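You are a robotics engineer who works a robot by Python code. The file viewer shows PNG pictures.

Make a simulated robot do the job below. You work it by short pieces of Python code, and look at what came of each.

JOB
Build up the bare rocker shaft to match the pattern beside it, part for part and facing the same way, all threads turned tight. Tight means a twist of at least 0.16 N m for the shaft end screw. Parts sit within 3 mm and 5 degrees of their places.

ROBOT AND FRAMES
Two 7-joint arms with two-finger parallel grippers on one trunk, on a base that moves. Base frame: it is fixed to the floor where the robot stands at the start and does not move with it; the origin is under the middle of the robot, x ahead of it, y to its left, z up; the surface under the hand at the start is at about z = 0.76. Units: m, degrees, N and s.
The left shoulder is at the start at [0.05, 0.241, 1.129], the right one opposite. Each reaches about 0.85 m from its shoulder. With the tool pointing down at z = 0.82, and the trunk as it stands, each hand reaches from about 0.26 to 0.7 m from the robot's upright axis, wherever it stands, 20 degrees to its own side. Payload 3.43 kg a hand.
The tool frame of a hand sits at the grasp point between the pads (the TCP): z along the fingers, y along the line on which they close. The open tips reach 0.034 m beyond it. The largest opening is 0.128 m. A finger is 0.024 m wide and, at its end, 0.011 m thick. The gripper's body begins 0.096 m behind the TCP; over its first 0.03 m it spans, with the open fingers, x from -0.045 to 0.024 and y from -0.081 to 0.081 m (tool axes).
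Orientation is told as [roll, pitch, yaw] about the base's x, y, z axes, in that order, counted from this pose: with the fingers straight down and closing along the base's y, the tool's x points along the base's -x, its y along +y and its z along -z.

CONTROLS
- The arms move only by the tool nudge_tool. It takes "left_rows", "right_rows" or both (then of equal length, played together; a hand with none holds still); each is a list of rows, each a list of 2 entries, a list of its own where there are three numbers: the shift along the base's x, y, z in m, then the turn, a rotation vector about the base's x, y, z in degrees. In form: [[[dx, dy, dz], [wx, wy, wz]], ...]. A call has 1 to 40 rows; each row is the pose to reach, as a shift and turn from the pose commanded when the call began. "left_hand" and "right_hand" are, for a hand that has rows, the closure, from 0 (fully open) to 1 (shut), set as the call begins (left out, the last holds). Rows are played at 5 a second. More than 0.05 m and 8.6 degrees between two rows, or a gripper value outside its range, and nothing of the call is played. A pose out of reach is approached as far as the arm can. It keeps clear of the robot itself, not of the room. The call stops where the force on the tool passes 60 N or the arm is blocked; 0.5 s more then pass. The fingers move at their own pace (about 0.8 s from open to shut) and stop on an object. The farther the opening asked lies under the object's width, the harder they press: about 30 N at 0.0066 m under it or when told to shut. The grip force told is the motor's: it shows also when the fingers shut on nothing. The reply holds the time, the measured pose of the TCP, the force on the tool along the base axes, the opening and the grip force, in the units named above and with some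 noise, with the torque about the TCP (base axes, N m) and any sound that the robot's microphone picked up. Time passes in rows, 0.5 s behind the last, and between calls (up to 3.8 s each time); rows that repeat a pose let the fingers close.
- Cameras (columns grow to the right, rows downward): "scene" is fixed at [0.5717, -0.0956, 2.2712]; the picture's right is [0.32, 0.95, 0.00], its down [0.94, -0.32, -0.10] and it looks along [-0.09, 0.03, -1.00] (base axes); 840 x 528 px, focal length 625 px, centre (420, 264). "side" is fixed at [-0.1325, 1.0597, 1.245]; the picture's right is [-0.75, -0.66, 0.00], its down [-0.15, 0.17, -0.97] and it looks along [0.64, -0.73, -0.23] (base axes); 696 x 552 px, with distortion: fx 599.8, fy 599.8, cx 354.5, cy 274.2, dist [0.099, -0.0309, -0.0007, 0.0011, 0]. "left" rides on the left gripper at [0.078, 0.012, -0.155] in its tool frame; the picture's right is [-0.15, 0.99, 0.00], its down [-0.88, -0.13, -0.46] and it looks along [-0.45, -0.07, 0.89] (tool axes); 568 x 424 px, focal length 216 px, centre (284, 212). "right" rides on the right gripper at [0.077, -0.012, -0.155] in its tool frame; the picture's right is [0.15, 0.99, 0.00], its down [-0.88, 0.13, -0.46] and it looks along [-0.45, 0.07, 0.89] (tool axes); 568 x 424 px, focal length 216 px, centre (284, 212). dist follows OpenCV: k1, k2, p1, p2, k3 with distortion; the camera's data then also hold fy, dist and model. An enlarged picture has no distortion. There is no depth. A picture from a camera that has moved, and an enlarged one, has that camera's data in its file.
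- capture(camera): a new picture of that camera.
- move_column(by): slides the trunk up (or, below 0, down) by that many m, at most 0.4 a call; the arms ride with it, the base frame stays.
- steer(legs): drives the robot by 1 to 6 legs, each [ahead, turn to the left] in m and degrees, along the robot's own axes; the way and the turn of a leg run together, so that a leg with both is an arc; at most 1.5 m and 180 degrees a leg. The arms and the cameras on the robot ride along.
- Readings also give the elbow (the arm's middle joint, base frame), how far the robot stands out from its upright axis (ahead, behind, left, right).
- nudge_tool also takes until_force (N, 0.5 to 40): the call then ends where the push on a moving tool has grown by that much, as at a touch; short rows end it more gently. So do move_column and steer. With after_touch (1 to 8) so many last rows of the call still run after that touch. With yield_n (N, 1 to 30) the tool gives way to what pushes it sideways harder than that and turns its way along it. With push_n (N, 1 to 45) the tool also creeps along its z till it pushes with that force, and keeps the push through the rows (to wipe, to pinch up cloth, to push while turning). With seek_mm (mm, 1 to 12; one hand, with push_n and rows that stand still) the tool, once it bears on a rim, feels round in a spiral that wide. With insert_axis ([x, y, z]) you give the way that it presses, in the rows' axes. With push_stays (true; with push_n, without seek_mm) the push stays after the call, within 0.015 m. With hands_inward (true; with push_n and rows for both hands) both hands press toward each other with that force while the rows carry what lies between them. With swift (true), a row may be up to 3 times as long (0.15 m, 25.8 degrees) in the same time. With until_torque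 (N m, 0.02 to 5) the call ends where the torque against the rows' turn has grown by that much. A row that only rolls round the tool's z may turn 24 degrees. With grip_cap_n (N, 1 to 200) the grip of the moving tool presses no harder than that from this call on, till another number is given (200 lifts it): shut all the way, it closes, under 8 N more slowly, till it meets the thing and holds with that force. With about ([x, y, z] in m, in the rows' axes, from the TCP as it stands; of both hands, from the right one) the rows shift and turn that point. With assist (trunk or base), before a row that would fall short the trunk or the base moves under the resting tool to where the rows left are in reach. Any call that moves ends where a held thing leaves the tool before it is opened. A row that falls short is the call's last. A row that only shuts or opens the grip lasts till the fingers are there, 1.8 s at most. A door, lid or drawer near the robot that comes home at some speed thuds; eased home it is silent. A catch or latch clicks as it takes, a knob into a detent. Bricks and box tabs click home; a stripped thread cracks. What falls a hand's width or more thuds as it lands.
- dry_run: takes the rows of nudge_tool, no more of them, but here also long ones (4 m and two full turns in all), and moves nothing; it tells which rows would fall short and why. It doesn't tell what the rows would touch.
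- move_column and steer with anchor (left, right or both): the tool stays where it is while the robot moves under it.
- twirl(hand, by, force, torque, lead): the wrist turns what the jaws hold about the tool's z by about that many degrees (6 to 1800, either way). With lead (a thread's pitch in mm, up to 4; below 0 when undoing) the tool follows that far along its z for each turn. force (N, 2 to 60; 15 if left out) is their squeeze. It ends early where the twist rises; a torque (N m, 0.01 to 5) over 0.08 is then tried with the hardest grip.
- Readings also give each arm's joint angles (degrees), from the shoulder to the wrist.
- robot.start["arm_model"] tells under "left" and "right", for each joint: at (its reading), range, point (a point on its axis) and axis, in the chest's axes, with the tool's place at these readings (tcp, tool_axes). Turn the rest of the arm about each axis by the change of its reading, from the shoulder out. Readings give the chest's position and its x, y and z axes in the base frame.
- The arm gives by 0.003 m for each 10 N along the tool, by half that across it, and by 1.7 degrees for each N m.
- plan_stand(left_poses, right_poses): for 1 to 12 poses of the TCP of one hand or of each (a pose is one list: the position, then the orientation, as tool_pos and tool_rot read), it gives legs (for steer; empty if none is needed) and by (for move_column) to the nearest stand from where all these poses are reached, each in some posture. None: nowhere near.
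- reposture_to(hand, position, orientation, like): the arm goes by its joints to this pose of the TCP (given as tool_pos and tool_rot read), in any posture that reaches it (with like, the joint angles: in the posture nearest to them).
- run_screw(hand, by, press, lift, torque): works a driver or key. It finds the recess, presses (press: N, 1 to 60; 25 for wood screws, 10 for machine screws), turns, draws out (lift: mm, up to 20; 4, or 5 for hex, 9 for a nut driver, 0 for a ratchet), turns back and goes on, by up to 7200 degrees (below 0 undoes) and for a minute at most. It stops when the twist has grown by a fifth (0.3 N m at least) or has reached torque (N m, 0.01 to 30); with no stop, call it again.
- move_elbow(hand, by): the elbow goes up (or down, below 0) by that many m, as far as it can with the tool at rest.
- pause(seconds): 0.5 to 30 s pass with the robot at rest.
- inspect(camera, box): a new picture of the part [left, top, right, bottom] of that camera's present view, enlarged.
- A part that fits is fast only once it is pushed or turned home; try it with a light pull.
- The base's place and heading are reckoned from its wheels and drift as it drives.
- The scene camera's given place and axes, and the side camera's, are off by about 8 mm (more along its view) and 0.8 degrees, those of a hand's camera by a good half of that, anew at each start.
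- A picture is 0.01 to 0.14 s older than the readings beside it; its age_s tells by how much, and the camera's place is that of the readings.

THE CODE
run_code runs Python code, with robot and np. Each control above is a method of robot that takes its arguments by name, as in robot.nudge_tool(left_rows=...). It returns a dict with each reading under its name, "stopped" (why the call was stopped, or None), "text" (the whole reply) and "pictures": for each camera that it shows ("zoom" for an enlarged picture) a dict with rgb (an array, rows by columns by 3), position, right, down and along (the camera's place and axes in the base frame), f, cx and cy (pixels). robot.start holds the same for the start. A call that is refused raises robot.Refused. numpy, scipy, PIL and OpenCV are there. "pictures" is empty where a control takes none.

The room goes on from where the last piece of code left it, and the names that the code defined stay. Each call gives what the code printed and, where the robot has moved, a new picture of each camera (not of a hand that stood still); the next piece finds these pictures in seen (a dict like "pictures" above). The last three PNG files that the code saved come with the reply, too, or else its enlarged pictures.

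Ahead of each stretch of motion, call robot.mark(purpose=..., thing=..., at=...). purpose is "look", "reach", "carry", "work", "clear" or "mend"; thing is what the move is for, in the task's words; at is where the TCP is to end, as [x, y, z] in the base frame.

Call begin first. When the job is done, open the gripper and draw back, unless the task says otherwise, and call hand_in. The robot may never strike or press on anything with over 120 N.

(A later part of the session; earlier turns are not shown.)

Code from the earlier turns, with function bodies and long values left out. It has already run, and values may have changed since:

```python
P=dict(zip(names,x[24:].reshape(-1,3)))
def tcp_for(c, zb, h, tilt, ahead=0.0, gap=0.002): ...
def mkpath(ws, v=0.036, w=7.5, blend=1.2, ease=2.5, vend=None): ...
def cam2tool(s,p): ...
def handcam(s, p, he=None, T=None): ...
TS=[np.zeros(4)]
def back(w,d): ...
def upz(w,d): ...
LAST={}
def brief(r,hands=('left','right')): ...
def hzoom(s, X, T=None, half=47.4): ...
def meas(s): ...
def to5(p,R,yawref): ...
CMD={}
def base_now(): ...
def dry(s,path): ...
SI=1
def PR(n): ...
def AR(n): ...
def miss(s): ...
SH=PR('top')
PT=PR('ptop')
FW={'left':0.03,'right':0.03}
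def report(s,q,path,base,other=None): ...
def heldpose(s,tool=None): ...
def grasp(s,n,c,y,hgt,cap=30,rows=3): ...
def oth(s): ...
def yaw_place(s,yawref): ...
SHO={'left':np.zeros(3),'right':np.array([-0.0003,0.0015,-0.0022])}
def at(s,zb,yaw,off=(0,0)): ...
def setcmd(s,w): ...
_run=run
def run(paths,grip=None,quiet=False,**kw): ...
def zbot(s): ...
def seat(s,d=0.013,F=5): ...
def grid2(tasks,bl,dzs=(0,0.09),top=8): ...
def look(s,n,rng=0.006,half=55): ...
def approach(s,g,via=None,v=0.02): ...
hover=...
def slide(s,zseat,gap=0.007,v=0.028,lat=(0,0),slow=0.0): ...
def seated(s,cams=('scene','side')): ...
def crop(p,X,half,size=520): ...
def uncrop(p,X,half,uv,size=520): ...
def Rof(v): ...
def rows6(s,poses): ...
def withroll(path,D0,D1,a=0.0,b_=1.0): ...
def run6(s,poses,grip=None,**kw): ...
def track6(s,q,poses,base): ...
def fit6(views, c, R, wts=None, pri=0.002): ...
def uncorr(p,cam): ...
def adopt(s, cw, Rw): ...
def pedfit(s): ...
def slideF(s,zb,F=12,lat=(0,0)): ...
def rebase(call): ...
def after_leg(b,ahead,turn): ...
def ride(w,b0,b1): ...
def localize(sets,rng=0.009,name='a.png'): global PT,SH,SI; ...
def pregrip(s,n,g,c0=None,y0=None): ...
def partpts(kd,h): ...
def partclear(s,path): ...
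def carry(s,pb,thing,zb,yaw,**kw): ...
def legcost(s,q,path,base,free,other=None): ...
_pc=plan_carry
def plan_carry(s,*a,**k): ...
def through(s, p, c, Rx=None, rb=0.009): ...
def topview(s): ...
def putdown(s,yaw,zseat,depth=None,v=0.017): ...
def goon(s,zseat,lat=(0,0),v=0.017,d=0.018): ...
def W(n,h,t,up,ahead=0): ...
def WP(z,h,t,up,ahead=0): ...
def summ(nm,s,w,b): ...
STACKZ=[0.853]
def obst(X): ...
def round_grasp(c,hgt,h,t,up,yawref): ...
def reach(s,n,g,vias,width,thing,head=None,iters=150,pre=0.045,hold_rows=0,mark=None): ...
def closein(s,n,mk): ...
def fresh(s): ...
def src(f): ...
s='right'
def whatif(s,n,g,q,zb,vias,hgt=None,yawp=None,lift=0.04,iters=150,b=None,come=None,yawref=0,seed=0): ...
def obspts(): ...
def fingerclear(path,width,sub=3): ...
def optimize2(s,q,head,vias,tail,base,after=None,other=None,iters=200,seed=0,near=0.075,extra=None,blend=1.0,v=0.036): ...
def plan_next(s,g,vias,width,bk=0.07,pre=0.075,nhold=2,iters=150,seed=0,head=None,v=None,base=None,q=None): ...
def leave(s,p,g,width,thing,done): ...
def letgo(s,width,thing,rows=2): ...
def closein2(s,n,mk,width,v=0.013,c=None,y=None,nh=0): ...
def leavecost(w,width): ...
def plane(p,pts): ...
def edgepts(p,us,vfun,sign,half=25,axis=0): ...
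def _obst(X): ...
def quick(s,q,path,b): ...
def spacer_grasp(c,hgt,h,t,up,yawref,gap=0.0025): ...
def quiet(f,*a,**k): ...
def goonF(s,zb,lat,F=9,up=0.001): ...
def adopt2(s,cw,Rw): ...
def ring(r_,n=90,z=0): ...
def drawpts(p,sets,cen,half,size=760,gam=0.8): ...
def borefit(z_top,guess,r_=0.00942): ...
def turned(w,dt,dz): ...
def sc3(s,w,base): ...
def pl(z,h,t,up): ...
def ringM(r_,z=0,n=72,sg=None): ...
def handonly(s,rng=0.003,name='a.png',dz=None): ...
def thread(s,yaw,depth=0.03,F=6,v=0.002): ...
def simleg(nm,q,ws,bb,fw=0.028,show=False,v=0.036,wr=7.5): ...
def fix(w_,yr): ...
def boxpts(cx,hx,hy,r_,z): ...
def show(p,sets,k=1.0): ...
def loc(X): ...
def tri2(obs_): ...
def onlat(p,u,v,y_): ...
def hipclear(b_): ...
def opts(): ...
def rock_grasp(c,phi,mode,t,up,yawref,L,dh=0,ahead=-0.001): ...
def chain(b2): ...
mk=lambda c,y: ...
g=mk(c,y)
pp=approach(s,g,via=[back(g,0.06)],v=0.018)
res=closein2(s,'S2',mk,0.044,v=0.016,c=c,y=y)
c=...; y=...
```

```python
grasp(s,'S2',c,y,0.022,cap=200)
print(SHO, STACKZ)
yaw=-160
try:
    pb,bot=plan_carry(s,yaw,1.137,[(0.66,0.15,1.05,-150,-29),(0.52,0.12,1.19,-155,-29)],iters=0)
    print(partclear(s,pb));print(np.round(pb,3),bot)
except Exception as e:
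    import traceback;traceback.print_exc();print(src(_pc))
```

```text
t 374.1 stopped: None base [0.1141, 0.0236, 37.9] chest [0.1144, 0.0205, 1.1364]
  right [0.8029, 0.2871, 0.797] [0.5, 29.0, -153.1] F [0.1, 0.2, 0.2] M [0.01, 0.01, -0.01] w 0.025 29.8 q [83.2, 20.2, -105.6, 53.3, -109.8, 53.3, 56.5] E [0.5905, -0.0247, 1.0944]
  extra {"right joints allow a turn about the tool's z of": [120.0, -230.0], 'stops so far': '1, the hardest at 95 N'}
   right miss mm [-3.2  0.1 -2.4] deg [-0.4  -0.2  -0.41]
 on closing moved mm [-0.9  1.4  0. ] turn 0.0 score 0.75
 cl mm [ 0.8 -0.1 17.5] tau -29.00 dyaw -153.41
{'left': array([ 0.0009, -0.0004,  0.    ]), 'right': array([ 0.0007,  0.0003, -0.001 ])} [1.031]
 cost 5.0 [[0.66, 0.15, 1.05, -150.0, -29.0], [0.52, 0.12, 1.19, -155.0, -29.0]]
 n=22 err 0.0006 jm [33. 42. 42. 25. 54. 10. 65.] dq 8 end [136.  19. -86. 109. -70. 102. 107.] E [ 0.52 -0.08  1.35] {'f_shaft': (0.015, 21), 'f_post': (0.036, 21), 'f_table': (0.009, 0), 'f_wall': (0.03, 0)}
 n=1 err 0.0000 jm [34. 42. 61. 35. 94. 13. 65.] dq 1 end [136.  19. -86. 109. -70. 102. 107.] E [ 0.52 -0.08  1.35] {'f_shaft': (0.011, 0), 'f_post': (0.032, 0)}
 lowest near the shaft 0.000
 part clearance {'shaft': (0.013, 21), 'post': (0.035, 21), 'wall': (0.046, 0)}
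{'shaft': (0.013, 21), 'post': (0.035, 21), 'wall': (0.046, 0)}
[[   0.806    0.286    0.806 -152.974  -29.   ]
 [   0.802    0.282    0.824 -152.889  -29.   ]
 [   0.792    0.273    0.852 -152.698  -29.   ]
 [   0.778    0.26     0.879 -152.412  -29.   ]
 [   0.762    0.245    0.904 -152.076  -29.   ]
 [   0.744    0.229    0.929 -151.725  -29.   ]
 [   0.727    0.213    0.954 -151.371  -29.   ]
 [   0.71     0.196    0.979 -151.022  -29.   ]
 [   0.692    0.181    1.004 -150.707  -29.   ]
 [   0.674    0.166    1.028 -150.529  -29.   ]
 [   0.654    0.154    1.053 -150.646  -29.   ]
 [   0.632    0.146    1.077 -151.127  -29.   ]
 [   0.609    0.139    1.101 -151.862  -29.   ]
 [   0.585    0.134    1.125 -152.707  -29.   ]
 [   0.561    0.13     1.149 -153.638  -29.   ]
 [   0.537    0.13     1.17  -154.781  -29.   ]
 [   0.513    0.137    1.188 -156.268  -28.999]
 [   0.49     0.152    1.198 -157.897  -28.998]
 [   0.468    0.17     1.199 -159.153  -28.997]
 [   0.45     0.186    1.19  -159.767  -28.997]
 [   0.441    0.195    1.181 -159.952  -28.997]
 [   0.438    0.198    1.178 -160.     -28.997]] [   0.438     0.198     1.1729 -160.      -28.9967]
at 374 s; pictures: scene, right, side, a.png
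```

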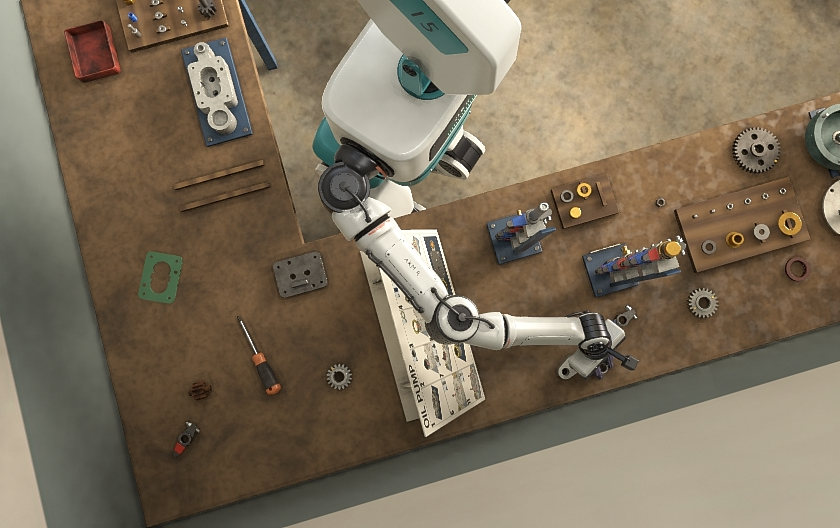

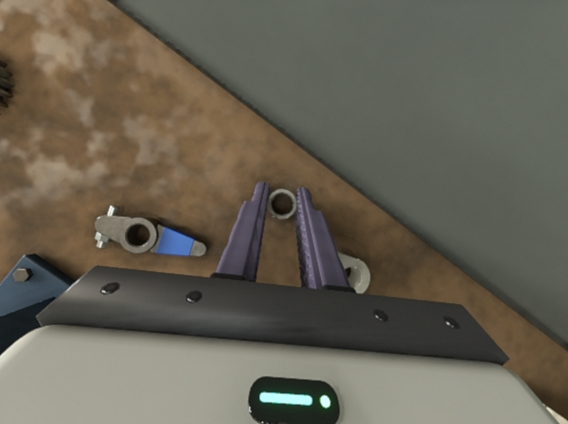

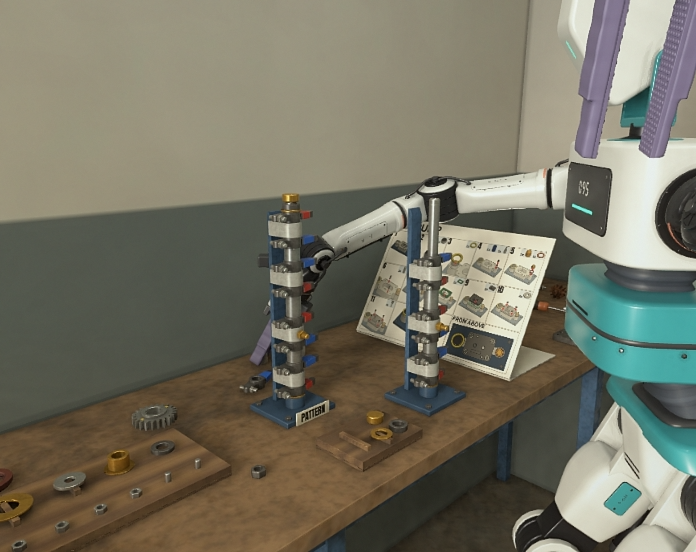

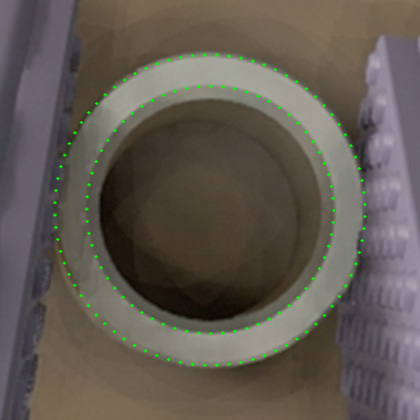

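```python
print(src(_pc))
pb,bot=plan_carry(s,yaw,1.031,[(0.66,0.15,1.05,-150,-29),(0.52,0.12,1.19,-155,-29)],iters=0)
print(bot)
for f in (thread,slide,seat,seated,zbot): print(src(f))
```

```text
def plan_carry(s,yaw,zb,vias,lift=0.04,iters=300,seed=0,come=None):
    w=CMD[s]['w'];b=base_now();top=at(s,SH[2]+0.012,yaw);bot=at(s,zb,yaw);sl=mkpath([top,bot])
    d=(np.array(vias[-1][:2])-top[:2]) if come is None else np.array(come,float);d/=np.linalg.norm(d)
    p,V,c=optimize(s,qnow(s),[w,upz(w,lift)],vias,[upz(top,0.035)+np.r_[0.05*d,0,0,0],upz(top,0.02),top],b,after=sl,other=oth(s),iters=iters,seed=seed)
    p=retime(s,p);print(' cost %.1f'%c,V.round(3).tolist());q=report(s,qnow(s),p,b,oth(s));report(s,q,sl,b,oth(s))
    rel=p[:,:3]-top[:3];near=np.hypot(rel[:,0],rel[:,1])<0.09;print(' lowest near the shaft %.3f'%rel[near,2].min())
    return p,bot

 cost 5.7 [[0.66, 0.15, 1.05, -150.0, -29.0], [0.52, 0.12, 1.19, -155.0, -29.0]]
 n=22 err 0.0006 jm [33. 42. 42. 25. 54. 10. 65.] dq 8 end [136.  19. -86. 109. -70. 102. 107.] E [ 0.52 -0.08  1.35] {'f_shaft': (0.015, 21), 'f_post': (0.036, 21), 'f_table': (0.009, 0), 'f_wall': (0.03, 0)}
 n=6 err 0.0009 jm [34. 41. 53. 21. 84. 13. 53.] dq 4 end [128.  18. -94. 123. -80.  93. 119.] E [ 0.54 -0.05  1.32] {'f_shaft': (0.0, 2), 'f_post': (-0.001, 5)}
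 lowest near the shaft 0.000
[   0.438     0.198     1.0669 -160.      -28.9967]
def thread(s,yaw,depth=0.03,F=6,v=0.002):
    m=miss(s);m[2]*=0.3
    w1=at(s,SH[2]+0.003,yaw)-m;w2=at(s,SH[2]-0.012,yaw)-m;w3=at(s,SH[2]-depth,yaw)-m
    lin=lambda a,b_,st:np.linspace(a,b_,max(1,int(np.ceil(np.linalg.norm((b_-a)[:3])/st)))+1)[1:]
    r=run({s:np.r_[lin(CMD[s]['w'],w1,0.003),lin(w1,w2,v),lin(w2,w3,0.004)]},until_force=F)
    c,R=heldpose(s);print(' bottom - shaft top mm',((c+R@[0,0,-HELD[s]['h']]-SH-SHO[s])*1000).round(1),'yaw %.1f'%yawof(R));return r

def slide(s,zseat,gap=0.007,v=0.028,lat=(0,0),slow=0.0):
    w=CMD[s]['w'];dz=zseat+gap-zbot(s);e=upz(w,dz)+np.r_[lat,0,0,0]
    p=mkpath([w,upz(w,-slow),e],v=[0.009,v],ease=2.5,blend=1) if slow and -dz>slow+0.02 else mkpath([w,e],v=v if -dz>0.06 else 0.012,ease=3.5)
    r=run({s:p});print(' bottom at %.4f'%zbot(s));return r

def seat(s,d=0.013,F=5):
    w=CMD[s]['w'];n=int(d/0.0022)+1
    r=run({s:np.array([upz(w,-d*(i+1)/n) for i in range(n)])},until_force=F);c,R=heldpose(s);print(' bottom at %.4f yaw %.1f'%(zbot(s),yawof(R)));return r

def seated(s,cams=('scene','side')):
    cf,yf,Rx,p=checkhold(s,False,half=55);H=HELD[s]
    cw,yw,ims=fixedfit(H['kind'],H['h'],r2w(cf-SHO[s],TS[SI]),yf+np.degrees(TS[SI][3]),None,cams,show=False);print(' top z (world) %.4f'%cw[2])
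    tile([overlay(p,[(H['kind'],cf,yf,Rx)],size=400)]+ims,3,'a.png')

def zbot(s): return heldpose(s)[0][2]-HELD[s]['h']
at 374 s; pictures: none, as the robot has not moved
```

```python
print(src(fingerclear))
for yw in (-150,-160,-170,-180):
    b_=at(s,1.031,yw);sl=mkpath([at(s,1.14,yw),b_])
    print(yw,[(w_,(fingerclear(sl,w_,2).min(0)*1000).round(1)) for w_ in (0.026,0.036)])
    q=report(s,np.array([136,19,-86,109,-70,102,107.]),sl,base_now())
```

```text
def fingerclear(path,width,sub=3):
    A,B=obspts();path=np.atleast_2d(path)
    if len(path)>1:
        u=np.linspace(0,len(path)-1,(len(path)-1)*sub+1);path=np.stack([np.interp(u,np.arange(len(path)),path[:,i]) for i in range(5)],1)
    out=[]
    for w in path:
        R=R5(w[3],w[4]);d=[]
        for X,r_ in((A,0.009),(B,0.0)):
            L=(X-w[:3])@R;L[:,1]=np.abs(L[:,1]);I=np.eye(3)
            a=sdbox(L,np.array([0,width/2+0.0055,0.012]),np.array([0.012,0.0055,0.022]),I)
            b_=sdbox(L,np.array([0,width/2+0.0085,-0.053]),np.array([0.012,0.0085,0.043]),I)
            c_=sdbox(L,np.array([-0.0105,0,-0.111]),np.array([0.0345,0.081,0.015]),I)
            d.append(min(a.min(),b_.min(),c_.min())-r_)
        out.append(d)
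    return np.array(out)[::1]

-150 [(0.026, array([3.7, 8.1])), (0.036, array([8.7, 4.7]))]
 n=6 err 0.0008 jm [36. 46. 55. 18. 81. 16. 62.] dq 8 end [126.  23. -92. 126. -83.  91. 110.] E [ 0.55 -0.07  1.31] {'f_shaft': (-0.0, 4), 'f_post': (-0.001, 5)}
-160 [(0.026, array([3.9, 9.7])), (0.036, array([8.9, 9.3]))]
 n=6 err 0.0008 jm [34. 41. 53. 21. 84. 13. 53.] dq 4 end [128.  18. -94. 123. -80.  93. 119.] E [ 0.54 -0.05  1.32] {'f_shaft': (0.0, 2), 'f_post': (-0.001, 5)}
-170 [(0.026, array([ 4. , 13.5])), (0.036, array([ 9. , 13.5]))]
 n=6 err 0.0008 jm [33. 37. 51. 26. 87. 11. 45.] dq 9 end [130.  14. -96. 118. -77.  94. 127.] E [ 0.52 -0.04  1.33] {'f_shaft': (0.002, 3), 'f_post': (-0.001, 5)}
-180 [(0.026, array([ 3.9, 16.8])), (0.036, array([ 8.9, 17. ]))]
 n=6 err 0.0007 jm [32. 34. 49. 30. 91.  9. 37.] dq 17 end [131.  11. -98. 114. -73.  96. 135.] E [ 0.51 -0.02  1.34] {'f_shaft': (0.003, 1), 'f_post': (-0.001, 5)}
at 374 s; pictures: none, as the robot has not moved
```

```python
yaw=-165
pb,bot=plan_carry(s,yaw,1.031,[(0.66,0.15,1.05,-152,-29),(0.52,0.12,1.19,-158,-29)],iters=0)
r=carry(s,pb,'short spacer',1.031,yaw)
if r and not r['stopped']:
    o,d=handonly(s,rng=0.005)
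```

```text
cost 5.9 [[0.66, 0.15, 1.05, -152.0, -29.0], [0.52, 0.12, 1.19, -158.0, -29.0]]
 n=22 err 0.0006 jm [33. 40. 42. 26. 54.  8. 61.] dq 8 end [136.  17. -87. 107. -69. 104. 111.] E [ 0.51 -0.07  1.36] {'f_shaft': (0.016, 21), 'f_post': (0.037, 21), 'f_table': (0.009, 0), 'f_wall': (0.03, 0)}
 n=6 err 0.0008 jm [34. 39. 53. 23. 85. 11. 48.] dq 4 end [128.  16. -94. 121. -79.  94. 124.] E [ 0.53 -0.04  1.32] {'f_shaft': (0.001, 2), 'f_post': (-0.001, 5)}
 lowest near the shaft 0.000
 part clearance {'shaft': (0.013, 21), 'post': (0.035, 21), 'wall': (0.046, 0)}
every row is in reach
t 379.0 stopped: None base [0.1141, 0.0236, 37.9] chest [0.1145, 0.0206, 1.1365]
  right [0.438, 0.1984, 1.1736] [0.4, 29.1, -165.0] F [-0.4, 0.4, -1.2] M [-0.01, 0.0, 0.0] w 0.025 30.0 q [141.9, 17.2, -92.6, 107.3, -66.0, 99.0, 109.5] E [0.493, -0.081, 1.3717]
  extra {"right joints allow a turn about the tool's z of": [80.0, -280.0], 'stops so far': '1, the hardest at 95 N'}
   right miss mm [-1.3 -0.8 -4.1] deg [-0.36 -0.2  -0.17]
 part - shaft mm [ 1.26 -0.82 31.11] offset [-0.07  0.12 -1.  ] yaw -12.1 scores 0.80 0.50 n 86 miss [0. 0. 0.]
at 379 s; pictures: scene, right, side, a.png
```

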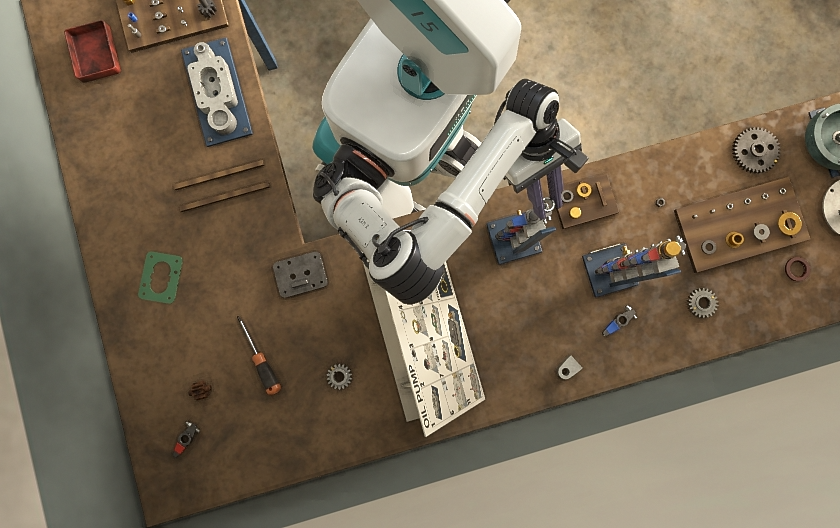

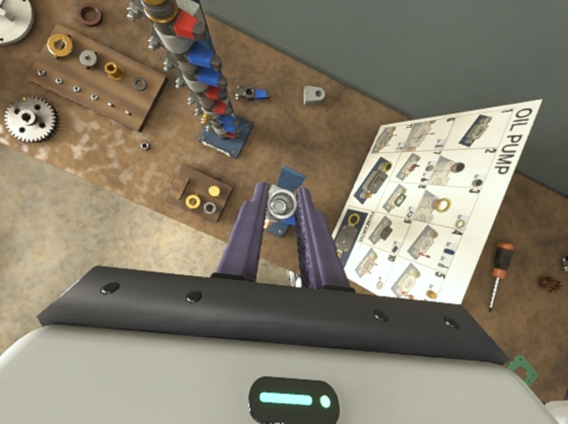

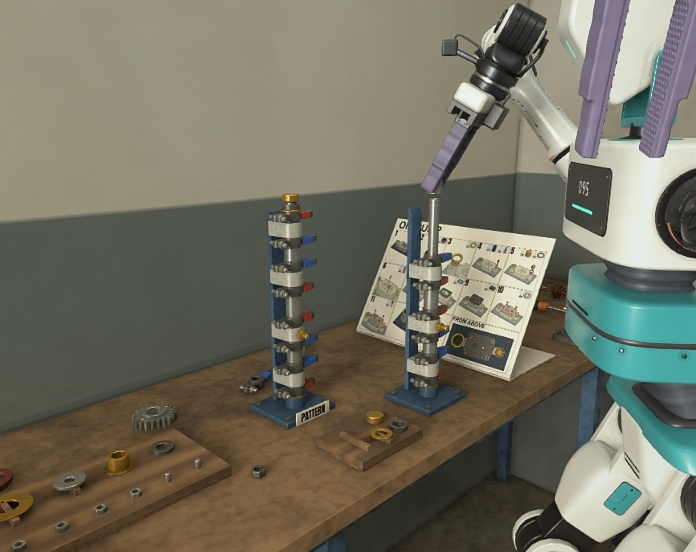

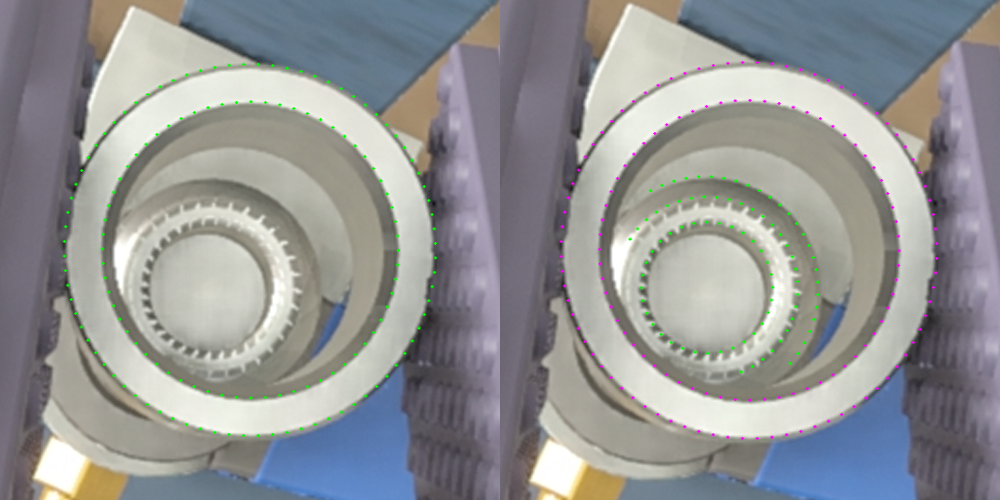

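```python
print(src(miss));print(CMD[s]['w'],to5(*meas(s),-165),at(s,SH[2]+0.012,yaw))
print(topview(s))
```

```text
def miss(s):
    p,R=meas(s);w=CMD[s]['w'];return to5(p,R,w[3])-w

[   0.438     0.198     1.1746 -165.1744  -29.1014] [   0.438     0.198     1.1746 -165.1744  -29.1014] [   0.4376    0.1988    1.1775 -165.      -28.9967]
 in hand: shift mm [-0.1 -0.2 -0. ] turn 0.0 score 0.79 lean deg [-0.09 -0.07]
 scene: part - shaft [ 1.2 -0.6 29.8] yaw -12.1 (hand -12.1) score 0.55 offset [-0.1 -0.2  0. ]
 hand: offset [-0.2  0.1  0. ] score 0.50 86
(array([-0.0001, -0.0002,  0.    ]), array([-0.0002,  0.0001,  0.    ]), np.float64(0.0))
at 379 s; pictures: a.png
```

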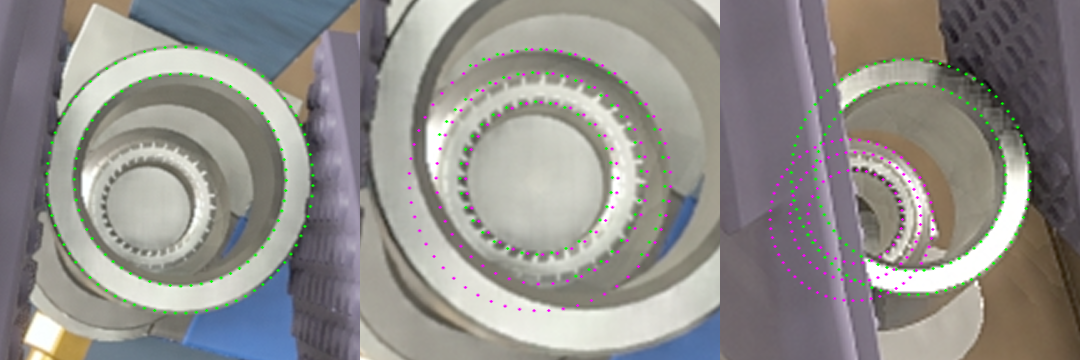

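```python
setcmd(s,np.array([0.4393,0.1988,1.1787,-165,-29.0]))
SHO[s]=np.array([-0.0001,0.0,-0.001])
m=miss(s);print(m);m[:2]*=0.7;m[2]*=0.5;m[3:]=0
w1=at(s,SH[2]+0.002,yaw)-m
robot.mark(purpose='carry',thing='short spacer',at=at(s,1.031,yaw)[:3].round(4).tolist())
w0=CMD[s]['w'].copy();print(w0,w1)
r=run({s:np.array([w0+(w1-w0)*u for u in (0.35,0.7,1.0,1.0)])},until_force=6)
o,d=handonly(s,rng=0.003)
```

```text
[-0.0013 -0.0008 -0.0041 -0.1744 -0.1014]
[   0.4393    0.1988    1.1787 -165.      -29.    ] [   0.4378    0.1993    1.1696 -165.      -28.9967]
t 380.0 stopped: None base [0.1141, 0.0236, 37.9] chest [0.1144, 0.0206, 1.1365]
  right [0.4357, 0.1982, 1.1642] [0.5, 29.1, -165.0] F [0.1, 0.2, -0.2] M [-0.03, 0.02, 0.03] w 0.025 30.2 q [141.5, 17.0, -92.9, 108.7, -66.3, 98.2, 110.8] E [0.4952, -0.0743, 1.3706]
  extra {"right joints allow a turn about the tool's z of": [70.0, -280.0], 'stops so far': '1, the hardest at 95 N'}
   right miss mm [-1.  -2.4 -4.3] deg [-0.38 -0.21 -0.19]
 part - shaft mm [ 0.26 -2.73 21.71] offset [-0.24  0.98 -1.  ] yaw -12.1 scores 0.76 0.49 n 77 miss [0. 0. 0.]
at 380 s; pictures: scene, right, side, a.png
```

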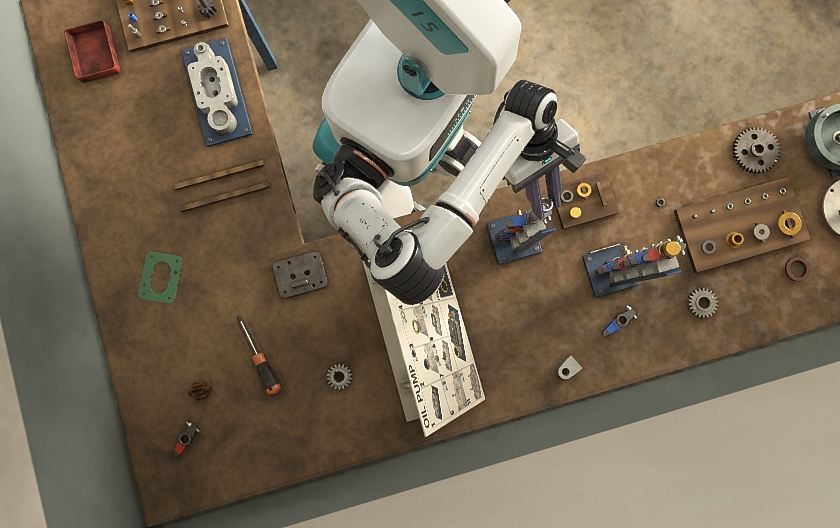

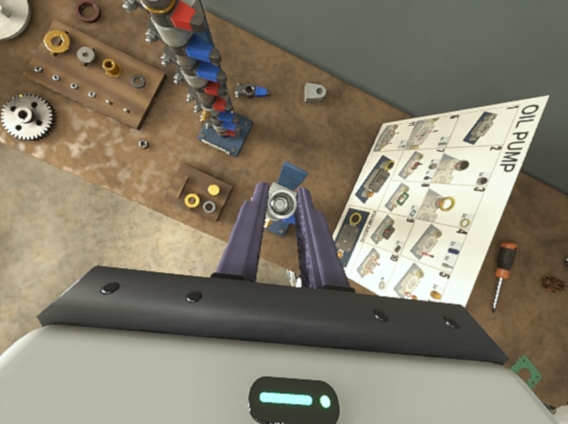

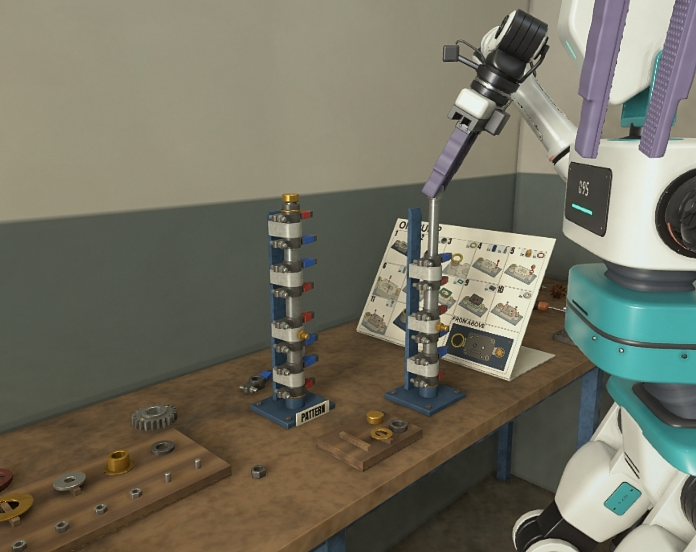

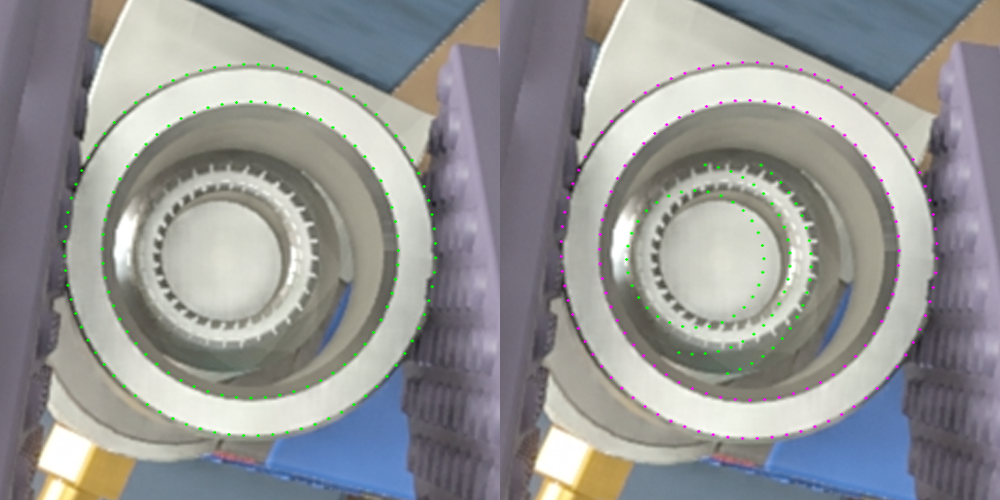

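```python
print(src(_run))
print(CMD[s]['w'],to5(*meas(s),-165))
print(topview(s))
c_,R_=heldpose(s);print((c_-SH-SHO[s])*1000)
```

```text
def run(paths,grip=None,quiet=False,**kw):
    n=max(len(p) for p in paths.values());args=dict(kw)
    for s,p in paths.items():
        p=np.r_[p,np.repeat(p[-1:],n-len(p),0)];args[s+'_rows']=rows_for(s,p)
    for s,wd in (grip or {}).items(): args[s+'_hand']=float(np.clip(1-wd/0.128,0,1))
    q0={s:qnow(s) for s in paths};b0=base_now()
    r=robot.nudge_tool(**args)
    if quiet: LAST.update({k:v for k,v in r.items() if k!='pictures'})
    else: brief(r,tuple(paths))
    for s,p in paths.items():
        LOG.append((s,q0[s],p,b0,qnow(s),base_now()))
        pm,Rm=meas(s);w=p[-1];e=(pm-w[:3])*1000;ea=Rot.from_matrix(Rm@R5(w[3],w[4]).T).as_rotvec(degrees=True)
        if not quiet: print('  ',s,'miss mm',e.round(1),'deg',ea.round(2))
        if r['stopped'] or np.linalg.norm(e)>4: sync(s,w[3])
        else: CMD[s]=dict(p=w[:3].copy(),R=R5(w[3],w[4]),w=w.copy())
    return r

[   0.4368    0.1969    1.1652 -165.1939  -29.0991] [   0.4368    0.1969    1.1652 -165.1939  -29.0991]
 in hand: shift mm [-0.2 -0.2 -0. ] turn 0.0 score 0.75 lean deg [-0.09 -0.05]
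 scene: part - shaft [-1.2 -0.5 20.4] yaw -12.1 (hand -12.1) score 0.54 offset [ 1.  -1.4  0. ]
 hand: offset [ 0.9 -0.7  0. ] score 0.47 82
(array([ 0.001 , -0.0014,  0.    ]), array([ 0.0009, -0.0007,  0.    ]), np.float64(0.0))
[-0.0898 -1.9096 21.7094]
at 380 s; pictures: a.png
```

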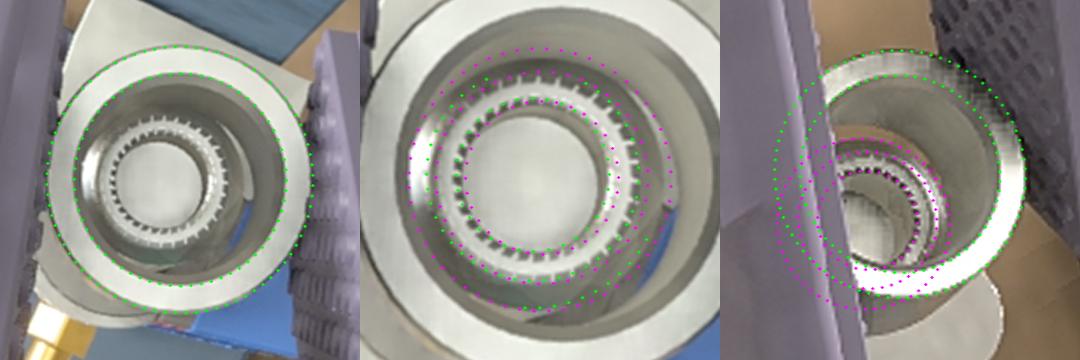

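```python
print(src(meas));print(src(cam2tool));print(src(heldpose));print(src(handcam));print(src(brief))
for i in range(4):
    raw=hzoom(s,c_,None,55);t,Rt=cam2tool(s,raw);print(t,to5(t,Rt,-165)[3:])
print(LAST[s+'_tool_pos'])
```

```text
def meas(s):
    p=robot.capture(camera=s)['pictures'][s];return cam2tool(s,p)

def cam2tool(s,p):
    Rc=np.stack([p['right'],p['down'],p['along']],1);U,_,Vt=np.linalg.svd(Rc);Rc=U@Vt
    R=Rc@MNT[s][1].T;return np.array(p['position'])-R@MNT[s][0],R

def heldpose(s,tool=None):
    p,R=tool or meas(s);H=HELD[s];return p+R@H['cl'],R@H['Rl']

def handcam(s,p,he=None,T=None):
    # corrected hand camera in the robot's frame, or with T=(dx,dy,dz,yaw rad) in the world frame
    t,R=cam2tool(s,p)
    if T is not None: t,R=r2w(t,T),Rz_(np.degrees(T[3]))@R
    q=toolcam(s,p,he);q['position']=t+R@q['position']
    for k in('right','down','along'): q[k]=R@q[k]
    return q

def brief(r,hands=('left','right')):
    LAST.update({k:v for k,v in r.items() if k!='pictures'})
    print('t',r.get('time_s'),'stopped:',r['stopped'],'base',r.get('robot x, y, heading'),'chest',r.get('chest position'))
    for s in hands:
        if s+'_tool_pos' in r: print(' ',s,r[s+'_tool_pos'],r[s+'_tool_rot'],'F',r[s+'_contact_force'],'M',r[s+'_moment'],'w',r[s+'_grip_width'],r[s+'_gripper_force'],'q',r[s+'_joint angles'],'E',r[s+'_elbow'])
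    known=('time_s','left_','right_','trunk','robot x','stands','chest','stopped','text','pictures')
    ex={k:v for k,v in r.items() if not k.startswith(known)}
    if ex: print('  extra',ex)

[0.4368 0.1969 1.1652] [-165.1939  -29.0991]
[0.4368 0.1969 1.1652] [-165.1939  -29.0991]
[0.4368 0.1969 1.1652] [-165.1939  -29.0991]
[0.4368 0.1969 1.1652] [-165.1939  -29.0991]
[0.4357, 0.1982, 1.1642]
at 380 s; pictures: 1277_zoom.png, 1279_zoom.png, 1281_zoom.png
```

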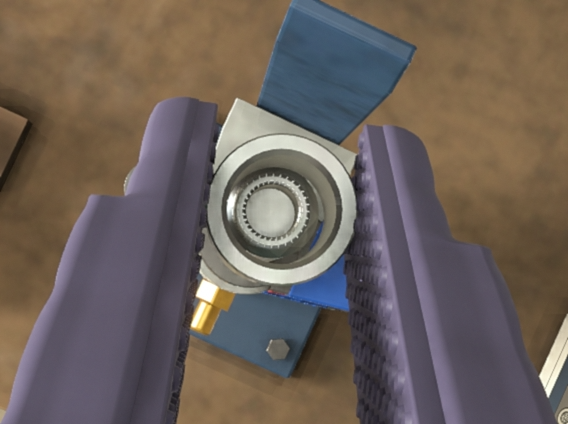

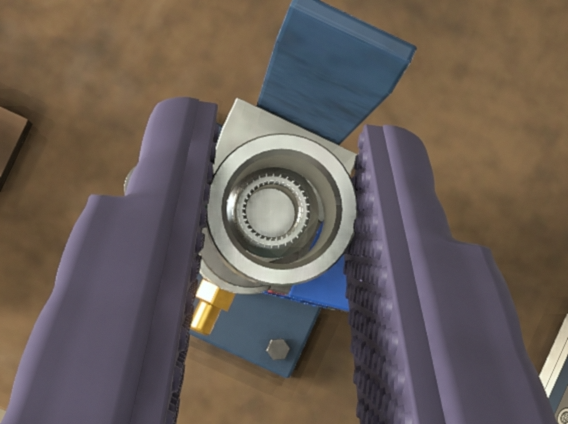

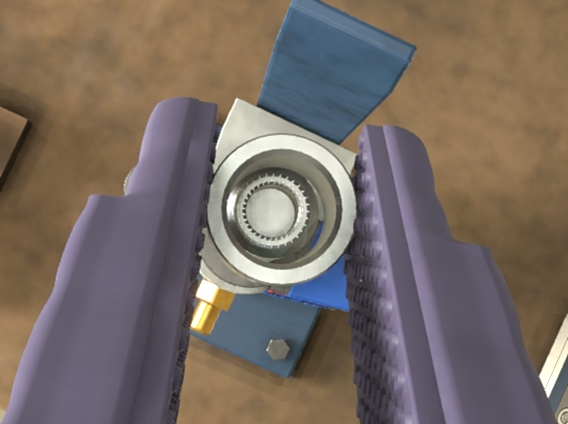

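```python
w=CMD[s]['w'].copy();w1=w+np.r_[0.0011,0.0008,0,0,0]
r=run({s:np.array([upz(w1,-z) for z in np.r_[0.0003,0.0015,np.arange(0.0035,0.0141,0.002),0.017,0.021,0.025,0.029]])},until_force=6)
print(zbot(s))
```

```text
t 382.8 stopped: None base [0.1141, 0.0235, 37.9] chest [0.1144, 0.0199, 1.1368]
  right [0.437, 0.1972, 1.1371] [0.3, 29.0, -165.2] F [1.6, -6.4, 0.9] M [-0.13, -0.04, 0.01] w 0.025 30.1 q [140.2, 16.7, -95.3, 112.2, -68.0, 94.7, 113.9] E [0.5004, -0.0742, 1.3705]
  extra {"right joints allow a turn about the tool's z of": [70.0, -290.0], 'stops so far': '1, the hardest at 95 N'}
   right miss mm [-1.   0.8  1.5] deg [-0.23 -0.01 -0.29]
1.1009133796807984
at 383 s; pictures: scene, right, side
```

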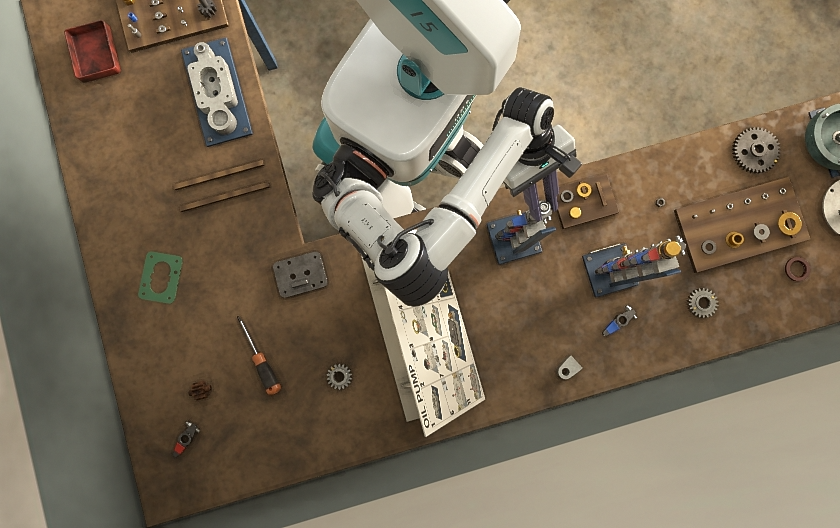

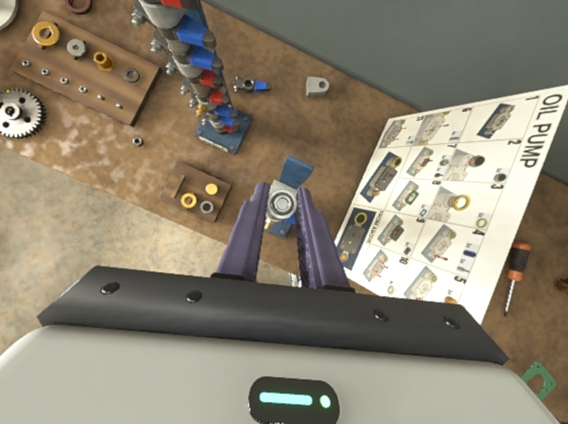

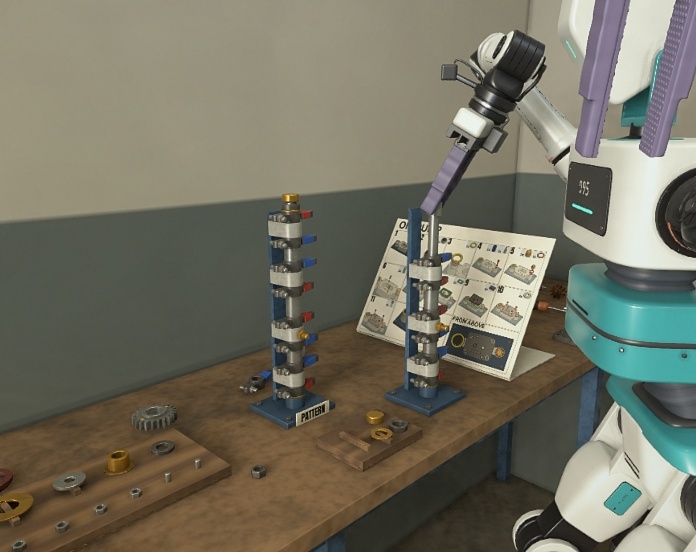

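```python
r=slide(s,1.031+SHO[s][2],gap=0.006,v=0.016,lat=(0.0003,-0.001))
if not r['stopped'] and np.linalg.norm(LAST[s+'_contact_force'])<10:
    r=seat(s,0.012)
    seated(s)
```

```text
t 384.7 stopped: None base [0.1141, 0.0236, 37.9] chest [0.1143, 0.0203, 1.1368]
  right [0.4367, 0.1981, 1.0719] [0.1, 29.0, -165.1] F [-0.2, -2.7, 0.3] M [-0.04, -0.01, -0.03] w 0.025 29.5 q [135.3, 15.5, -99.7, 119.9, -74.5, 88.4, 121.7] E [0.5114, -0.0562, 1.3495]
  extra {"right joints allow a turn about the tool's z of": [70.0, -290.0], 'stops so far': '1, the hardest at 95 N'}
   right miss mm [-0.4  1.3  0.2] deg [-0.11  0.1  -0.05]
 bottom at 1.0347
t 386.2 stopped: stopped in row 5 (right hand): the force on the tool changed by as much as was asked; the commanded pose now lies on the row's line, as far along as the tool got base [0.1141, 0.0236, 37.9] chest [0.1143, 0.0204, 1.1367]
  right [0.4364, 0.1978, 1.0675] [0.0, 29.1, -165.1] F [0.2, -0.8, 0.1] M [0.0, 0.0, -0.03] w 0.025 29.5 q [134.9, 15.4, -100.0, 120.4, -75.1, 88.0, 122.4] E [0.5146, -0.056, 1.3474]
  extra {"right joints allow a turn about the tool's z of": [50.0, -290.0], 'stops so far': '1, the hardest at 95 N'}
   right miss mm [-2.1  1.7  8.9] deg [ 0.12  0.02 -0.04]
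 bottom at 1.0314 yaw -11.8
 in hand: shift mm [ 0.2  0.  -0. ] turn 0.0 score 0.50 lean deg [ 0.04 -0.58]
 fixed cams: shift mm [ 0.3  0.9 -0.6] yaw -12.2 score 0.29  part - shaft top mm [ -0.3   0.6 -75.9]
 top z (world) 1.0523
at 386 s; pictures: scene, right, side, a.png
```

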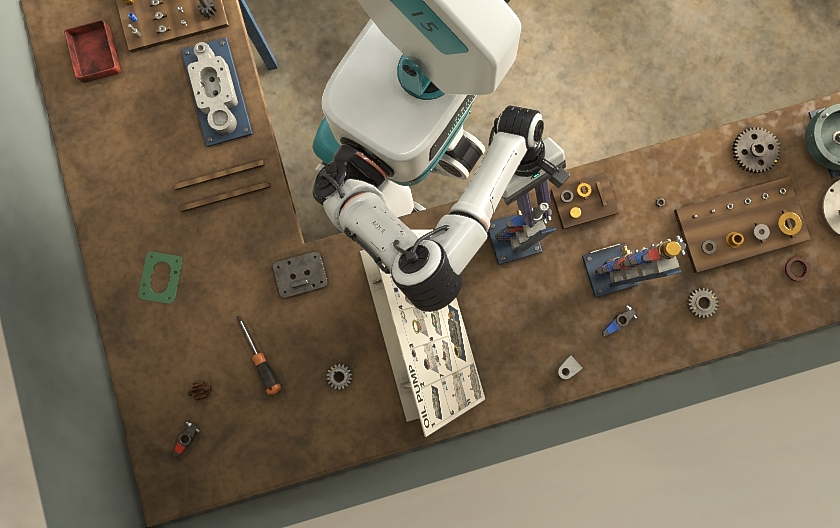

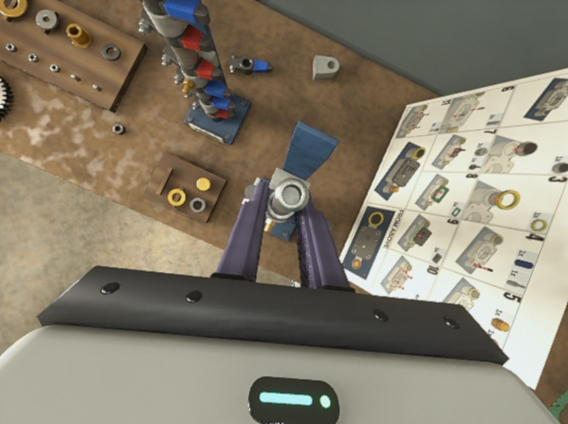

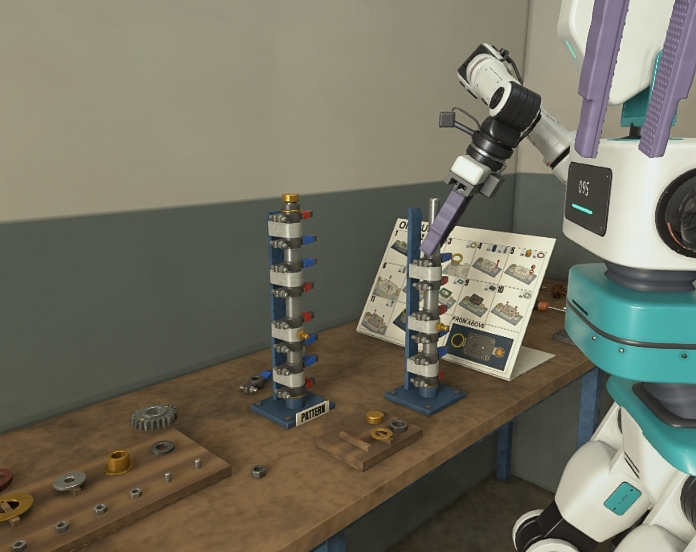

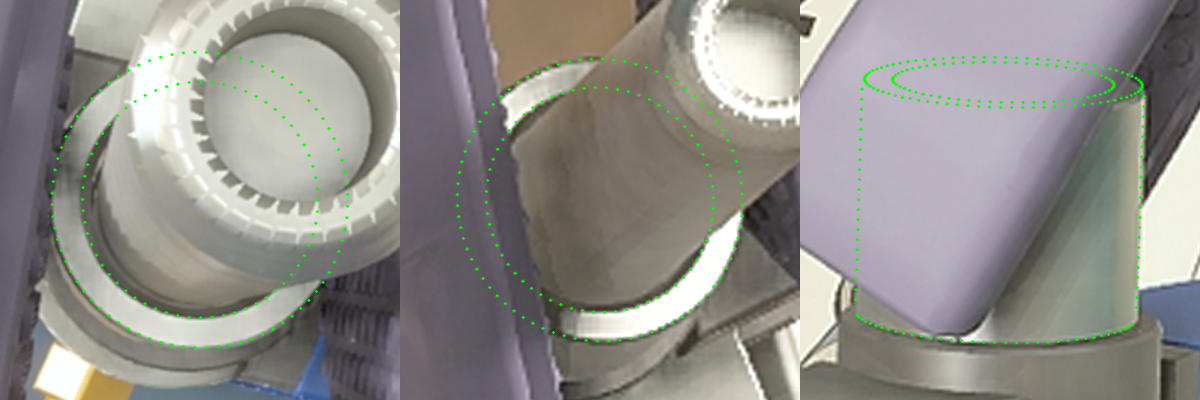

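```python
STACKZ[0]=1.053
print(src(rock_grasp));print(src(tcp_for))
mk=lambda c,y: rock_grasp(c,y,180,31,1,-70,0.056,dh=-12,ahead=-0.004)
g=mk(PR('B3'),AR('B3'));print(g)
w=CMD[s]['w'].copy();print(w)
p=plan_next(s,g,[(0.45,0.10,1.16,-140,-24),(0.66,0.15,1.05,-100,-26)],0.038,iters=0,head=[w,back(w,0.05),back(w,0.075)+np.r_[0.0,-0.02,0,3,0]],nhold=3,v=[0.014,0.022,0.034,0.036,0.036,0.025])
print(np.round(p,3))
```

```text
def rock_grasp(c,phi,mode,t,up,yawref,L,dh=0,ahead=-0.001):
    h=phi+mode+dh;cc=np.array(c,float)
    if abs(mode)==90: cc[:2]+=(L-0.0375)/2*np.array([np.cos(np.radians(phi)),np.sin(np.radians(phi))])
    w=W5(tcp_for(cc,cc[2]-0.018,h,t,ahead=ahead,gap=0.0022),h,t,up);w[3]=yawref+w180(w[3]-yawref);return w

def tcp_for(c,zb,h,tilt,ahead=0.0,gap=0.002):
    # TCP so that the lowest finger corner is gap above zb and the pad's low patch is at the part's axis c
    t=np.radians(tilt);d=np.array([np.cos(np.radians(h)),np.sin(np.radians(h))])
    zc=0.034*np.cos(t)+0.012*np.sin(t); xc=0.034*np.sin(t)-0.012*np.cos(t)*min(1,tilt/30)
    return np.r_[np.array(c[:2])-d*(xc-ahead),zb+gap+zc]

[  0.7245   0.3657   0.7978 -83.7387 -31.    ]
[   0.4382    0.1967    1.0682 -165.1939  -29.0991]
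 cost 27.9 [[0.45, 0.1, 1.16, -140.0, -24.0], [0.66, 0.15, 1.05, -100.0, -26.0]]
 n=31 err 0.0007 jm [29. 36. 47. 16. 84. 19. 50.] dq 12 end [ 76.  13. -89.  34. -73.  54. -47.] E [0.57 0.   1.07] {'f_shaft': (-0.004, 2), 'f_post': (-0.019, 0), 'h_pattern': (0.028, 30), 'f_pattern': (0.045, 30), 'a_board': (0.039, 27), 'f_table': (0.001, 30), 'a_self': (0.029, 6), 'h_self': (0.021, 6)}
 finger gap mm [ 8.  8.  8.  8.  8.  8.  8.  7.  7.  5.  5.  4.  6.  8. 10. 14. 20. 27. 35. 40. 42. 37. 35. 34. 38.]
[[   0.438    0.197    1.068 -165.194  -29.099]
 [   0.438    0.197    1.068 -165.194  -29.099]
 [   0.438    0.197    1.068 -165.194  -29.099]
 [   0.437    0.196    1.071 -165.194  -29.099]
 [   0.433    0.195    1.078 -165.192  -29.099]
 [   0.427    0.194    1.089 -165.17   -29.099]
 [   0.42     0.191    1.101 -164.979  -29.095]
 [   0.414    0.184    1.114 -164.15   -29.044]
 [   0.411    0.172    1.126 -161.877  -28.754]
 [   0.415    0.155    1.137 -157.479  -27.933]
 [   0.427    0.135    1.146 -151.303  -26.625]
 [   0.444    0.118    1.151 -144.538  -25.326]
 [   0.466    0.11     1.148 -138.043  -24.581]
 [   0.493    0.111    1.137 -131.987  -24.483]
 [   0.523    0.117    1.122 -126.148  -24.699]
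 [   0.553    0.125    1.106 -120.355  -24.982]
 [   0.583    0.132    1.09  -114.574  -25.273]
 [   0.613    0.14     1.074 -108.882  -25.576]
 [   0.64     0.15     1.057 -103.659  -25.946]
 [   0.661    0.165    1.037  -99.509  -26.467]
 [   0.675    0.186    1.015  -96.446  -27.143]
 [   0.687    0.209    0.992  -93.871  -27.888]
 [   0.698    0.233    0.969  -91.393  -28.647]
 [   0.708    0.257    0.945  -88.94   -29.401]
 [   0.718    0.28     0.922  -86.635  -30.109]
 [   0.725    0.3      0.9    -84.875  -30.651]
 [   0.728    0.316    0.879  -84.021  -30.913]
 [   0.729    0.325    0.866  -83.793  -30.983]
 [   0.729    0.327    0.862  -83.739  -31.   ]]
at 386 s; pictures: none, as the robot has not moved
```

```python
hd=[w,back(w,0.045),back(w,0.072)+np.r_[-0.002,-0.004,0,1,2],back(w,0.08)+np.r_[0.0,-0.045,0,10,5]]
p=plan_next(s,g,[(0.47,0.10,1.15,-136,-23),(0.66,0.15,1.05,-100,-26)],0.038,iters=0,head=hd,nhold=3,v=[0.014,0.018,0.025,0.034,0.036,0.036,0.025])
print(dry(s,np.r_[p,g[None]]))
print((fingerclear(p[:20],0.038,2)*1000).round(0).T)
```

```text
cost 17.5 [[0.47, 0.1, 1.15, -136.0, -23.0], [0.66, 0.15, 1.05, -100.0, -26.0]]
 n=31 err 0.0006 jm [30. 36. 47. 16. 83. 19. 50.] dq 12 end [ 76.  13. -89.  34. -73.  55. -47.] E [0.57 0.   1.06] {'f_shaft': (-0.004, 2), 'f_post': (-0.019, 0), 'h_pattern': (0.028, 30), 'f_pattern': (0.045, 30), 'a_board': (0.039, 27), 'f_table': (0.001, 30), 'a_self': (0.033, 6), 'h_self': (0.025, 6)}
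 finger gap mm [ 8.  8.  8.  8.  8.  8.  8.  7.  7.  7.  8.  9. 11. 13. 18. 19. 22. 24. 30. 35. 41. 38. 38. 37. 40.]
right hand would fall short: row 10, 11, 12 (row 10: the arm would meet the robot's body; short by 0.008 m and 2.0 degrees; another posture of the arm reaches the last pose; with assist the robot looks for a place from which the rows are in reach)
[[  8.   8.   8.   8.   8.   8.   8.   8.   8.   8.   8.   7.   7.   7.   8.   9.  11.  13.  18.  19.  22.  24.  30.  35.  43.  48.  56.  63.  69.  76.  85.  87.  88.  92.  99. 106. 115. 121. 129.]
 [ 12.  12.  12.  12.  12.  12.  13.  15.  17.  20.  24.  27.  31.  35.  39.  43.  48.  51.  56.  56.  55.  51.  49.  44.  41.  38.  38.  37.  40.  45.  52.  60.  70.  81.  82.  83.  87.  89.  95.]]
at 386 s; pictures: scene, side
```

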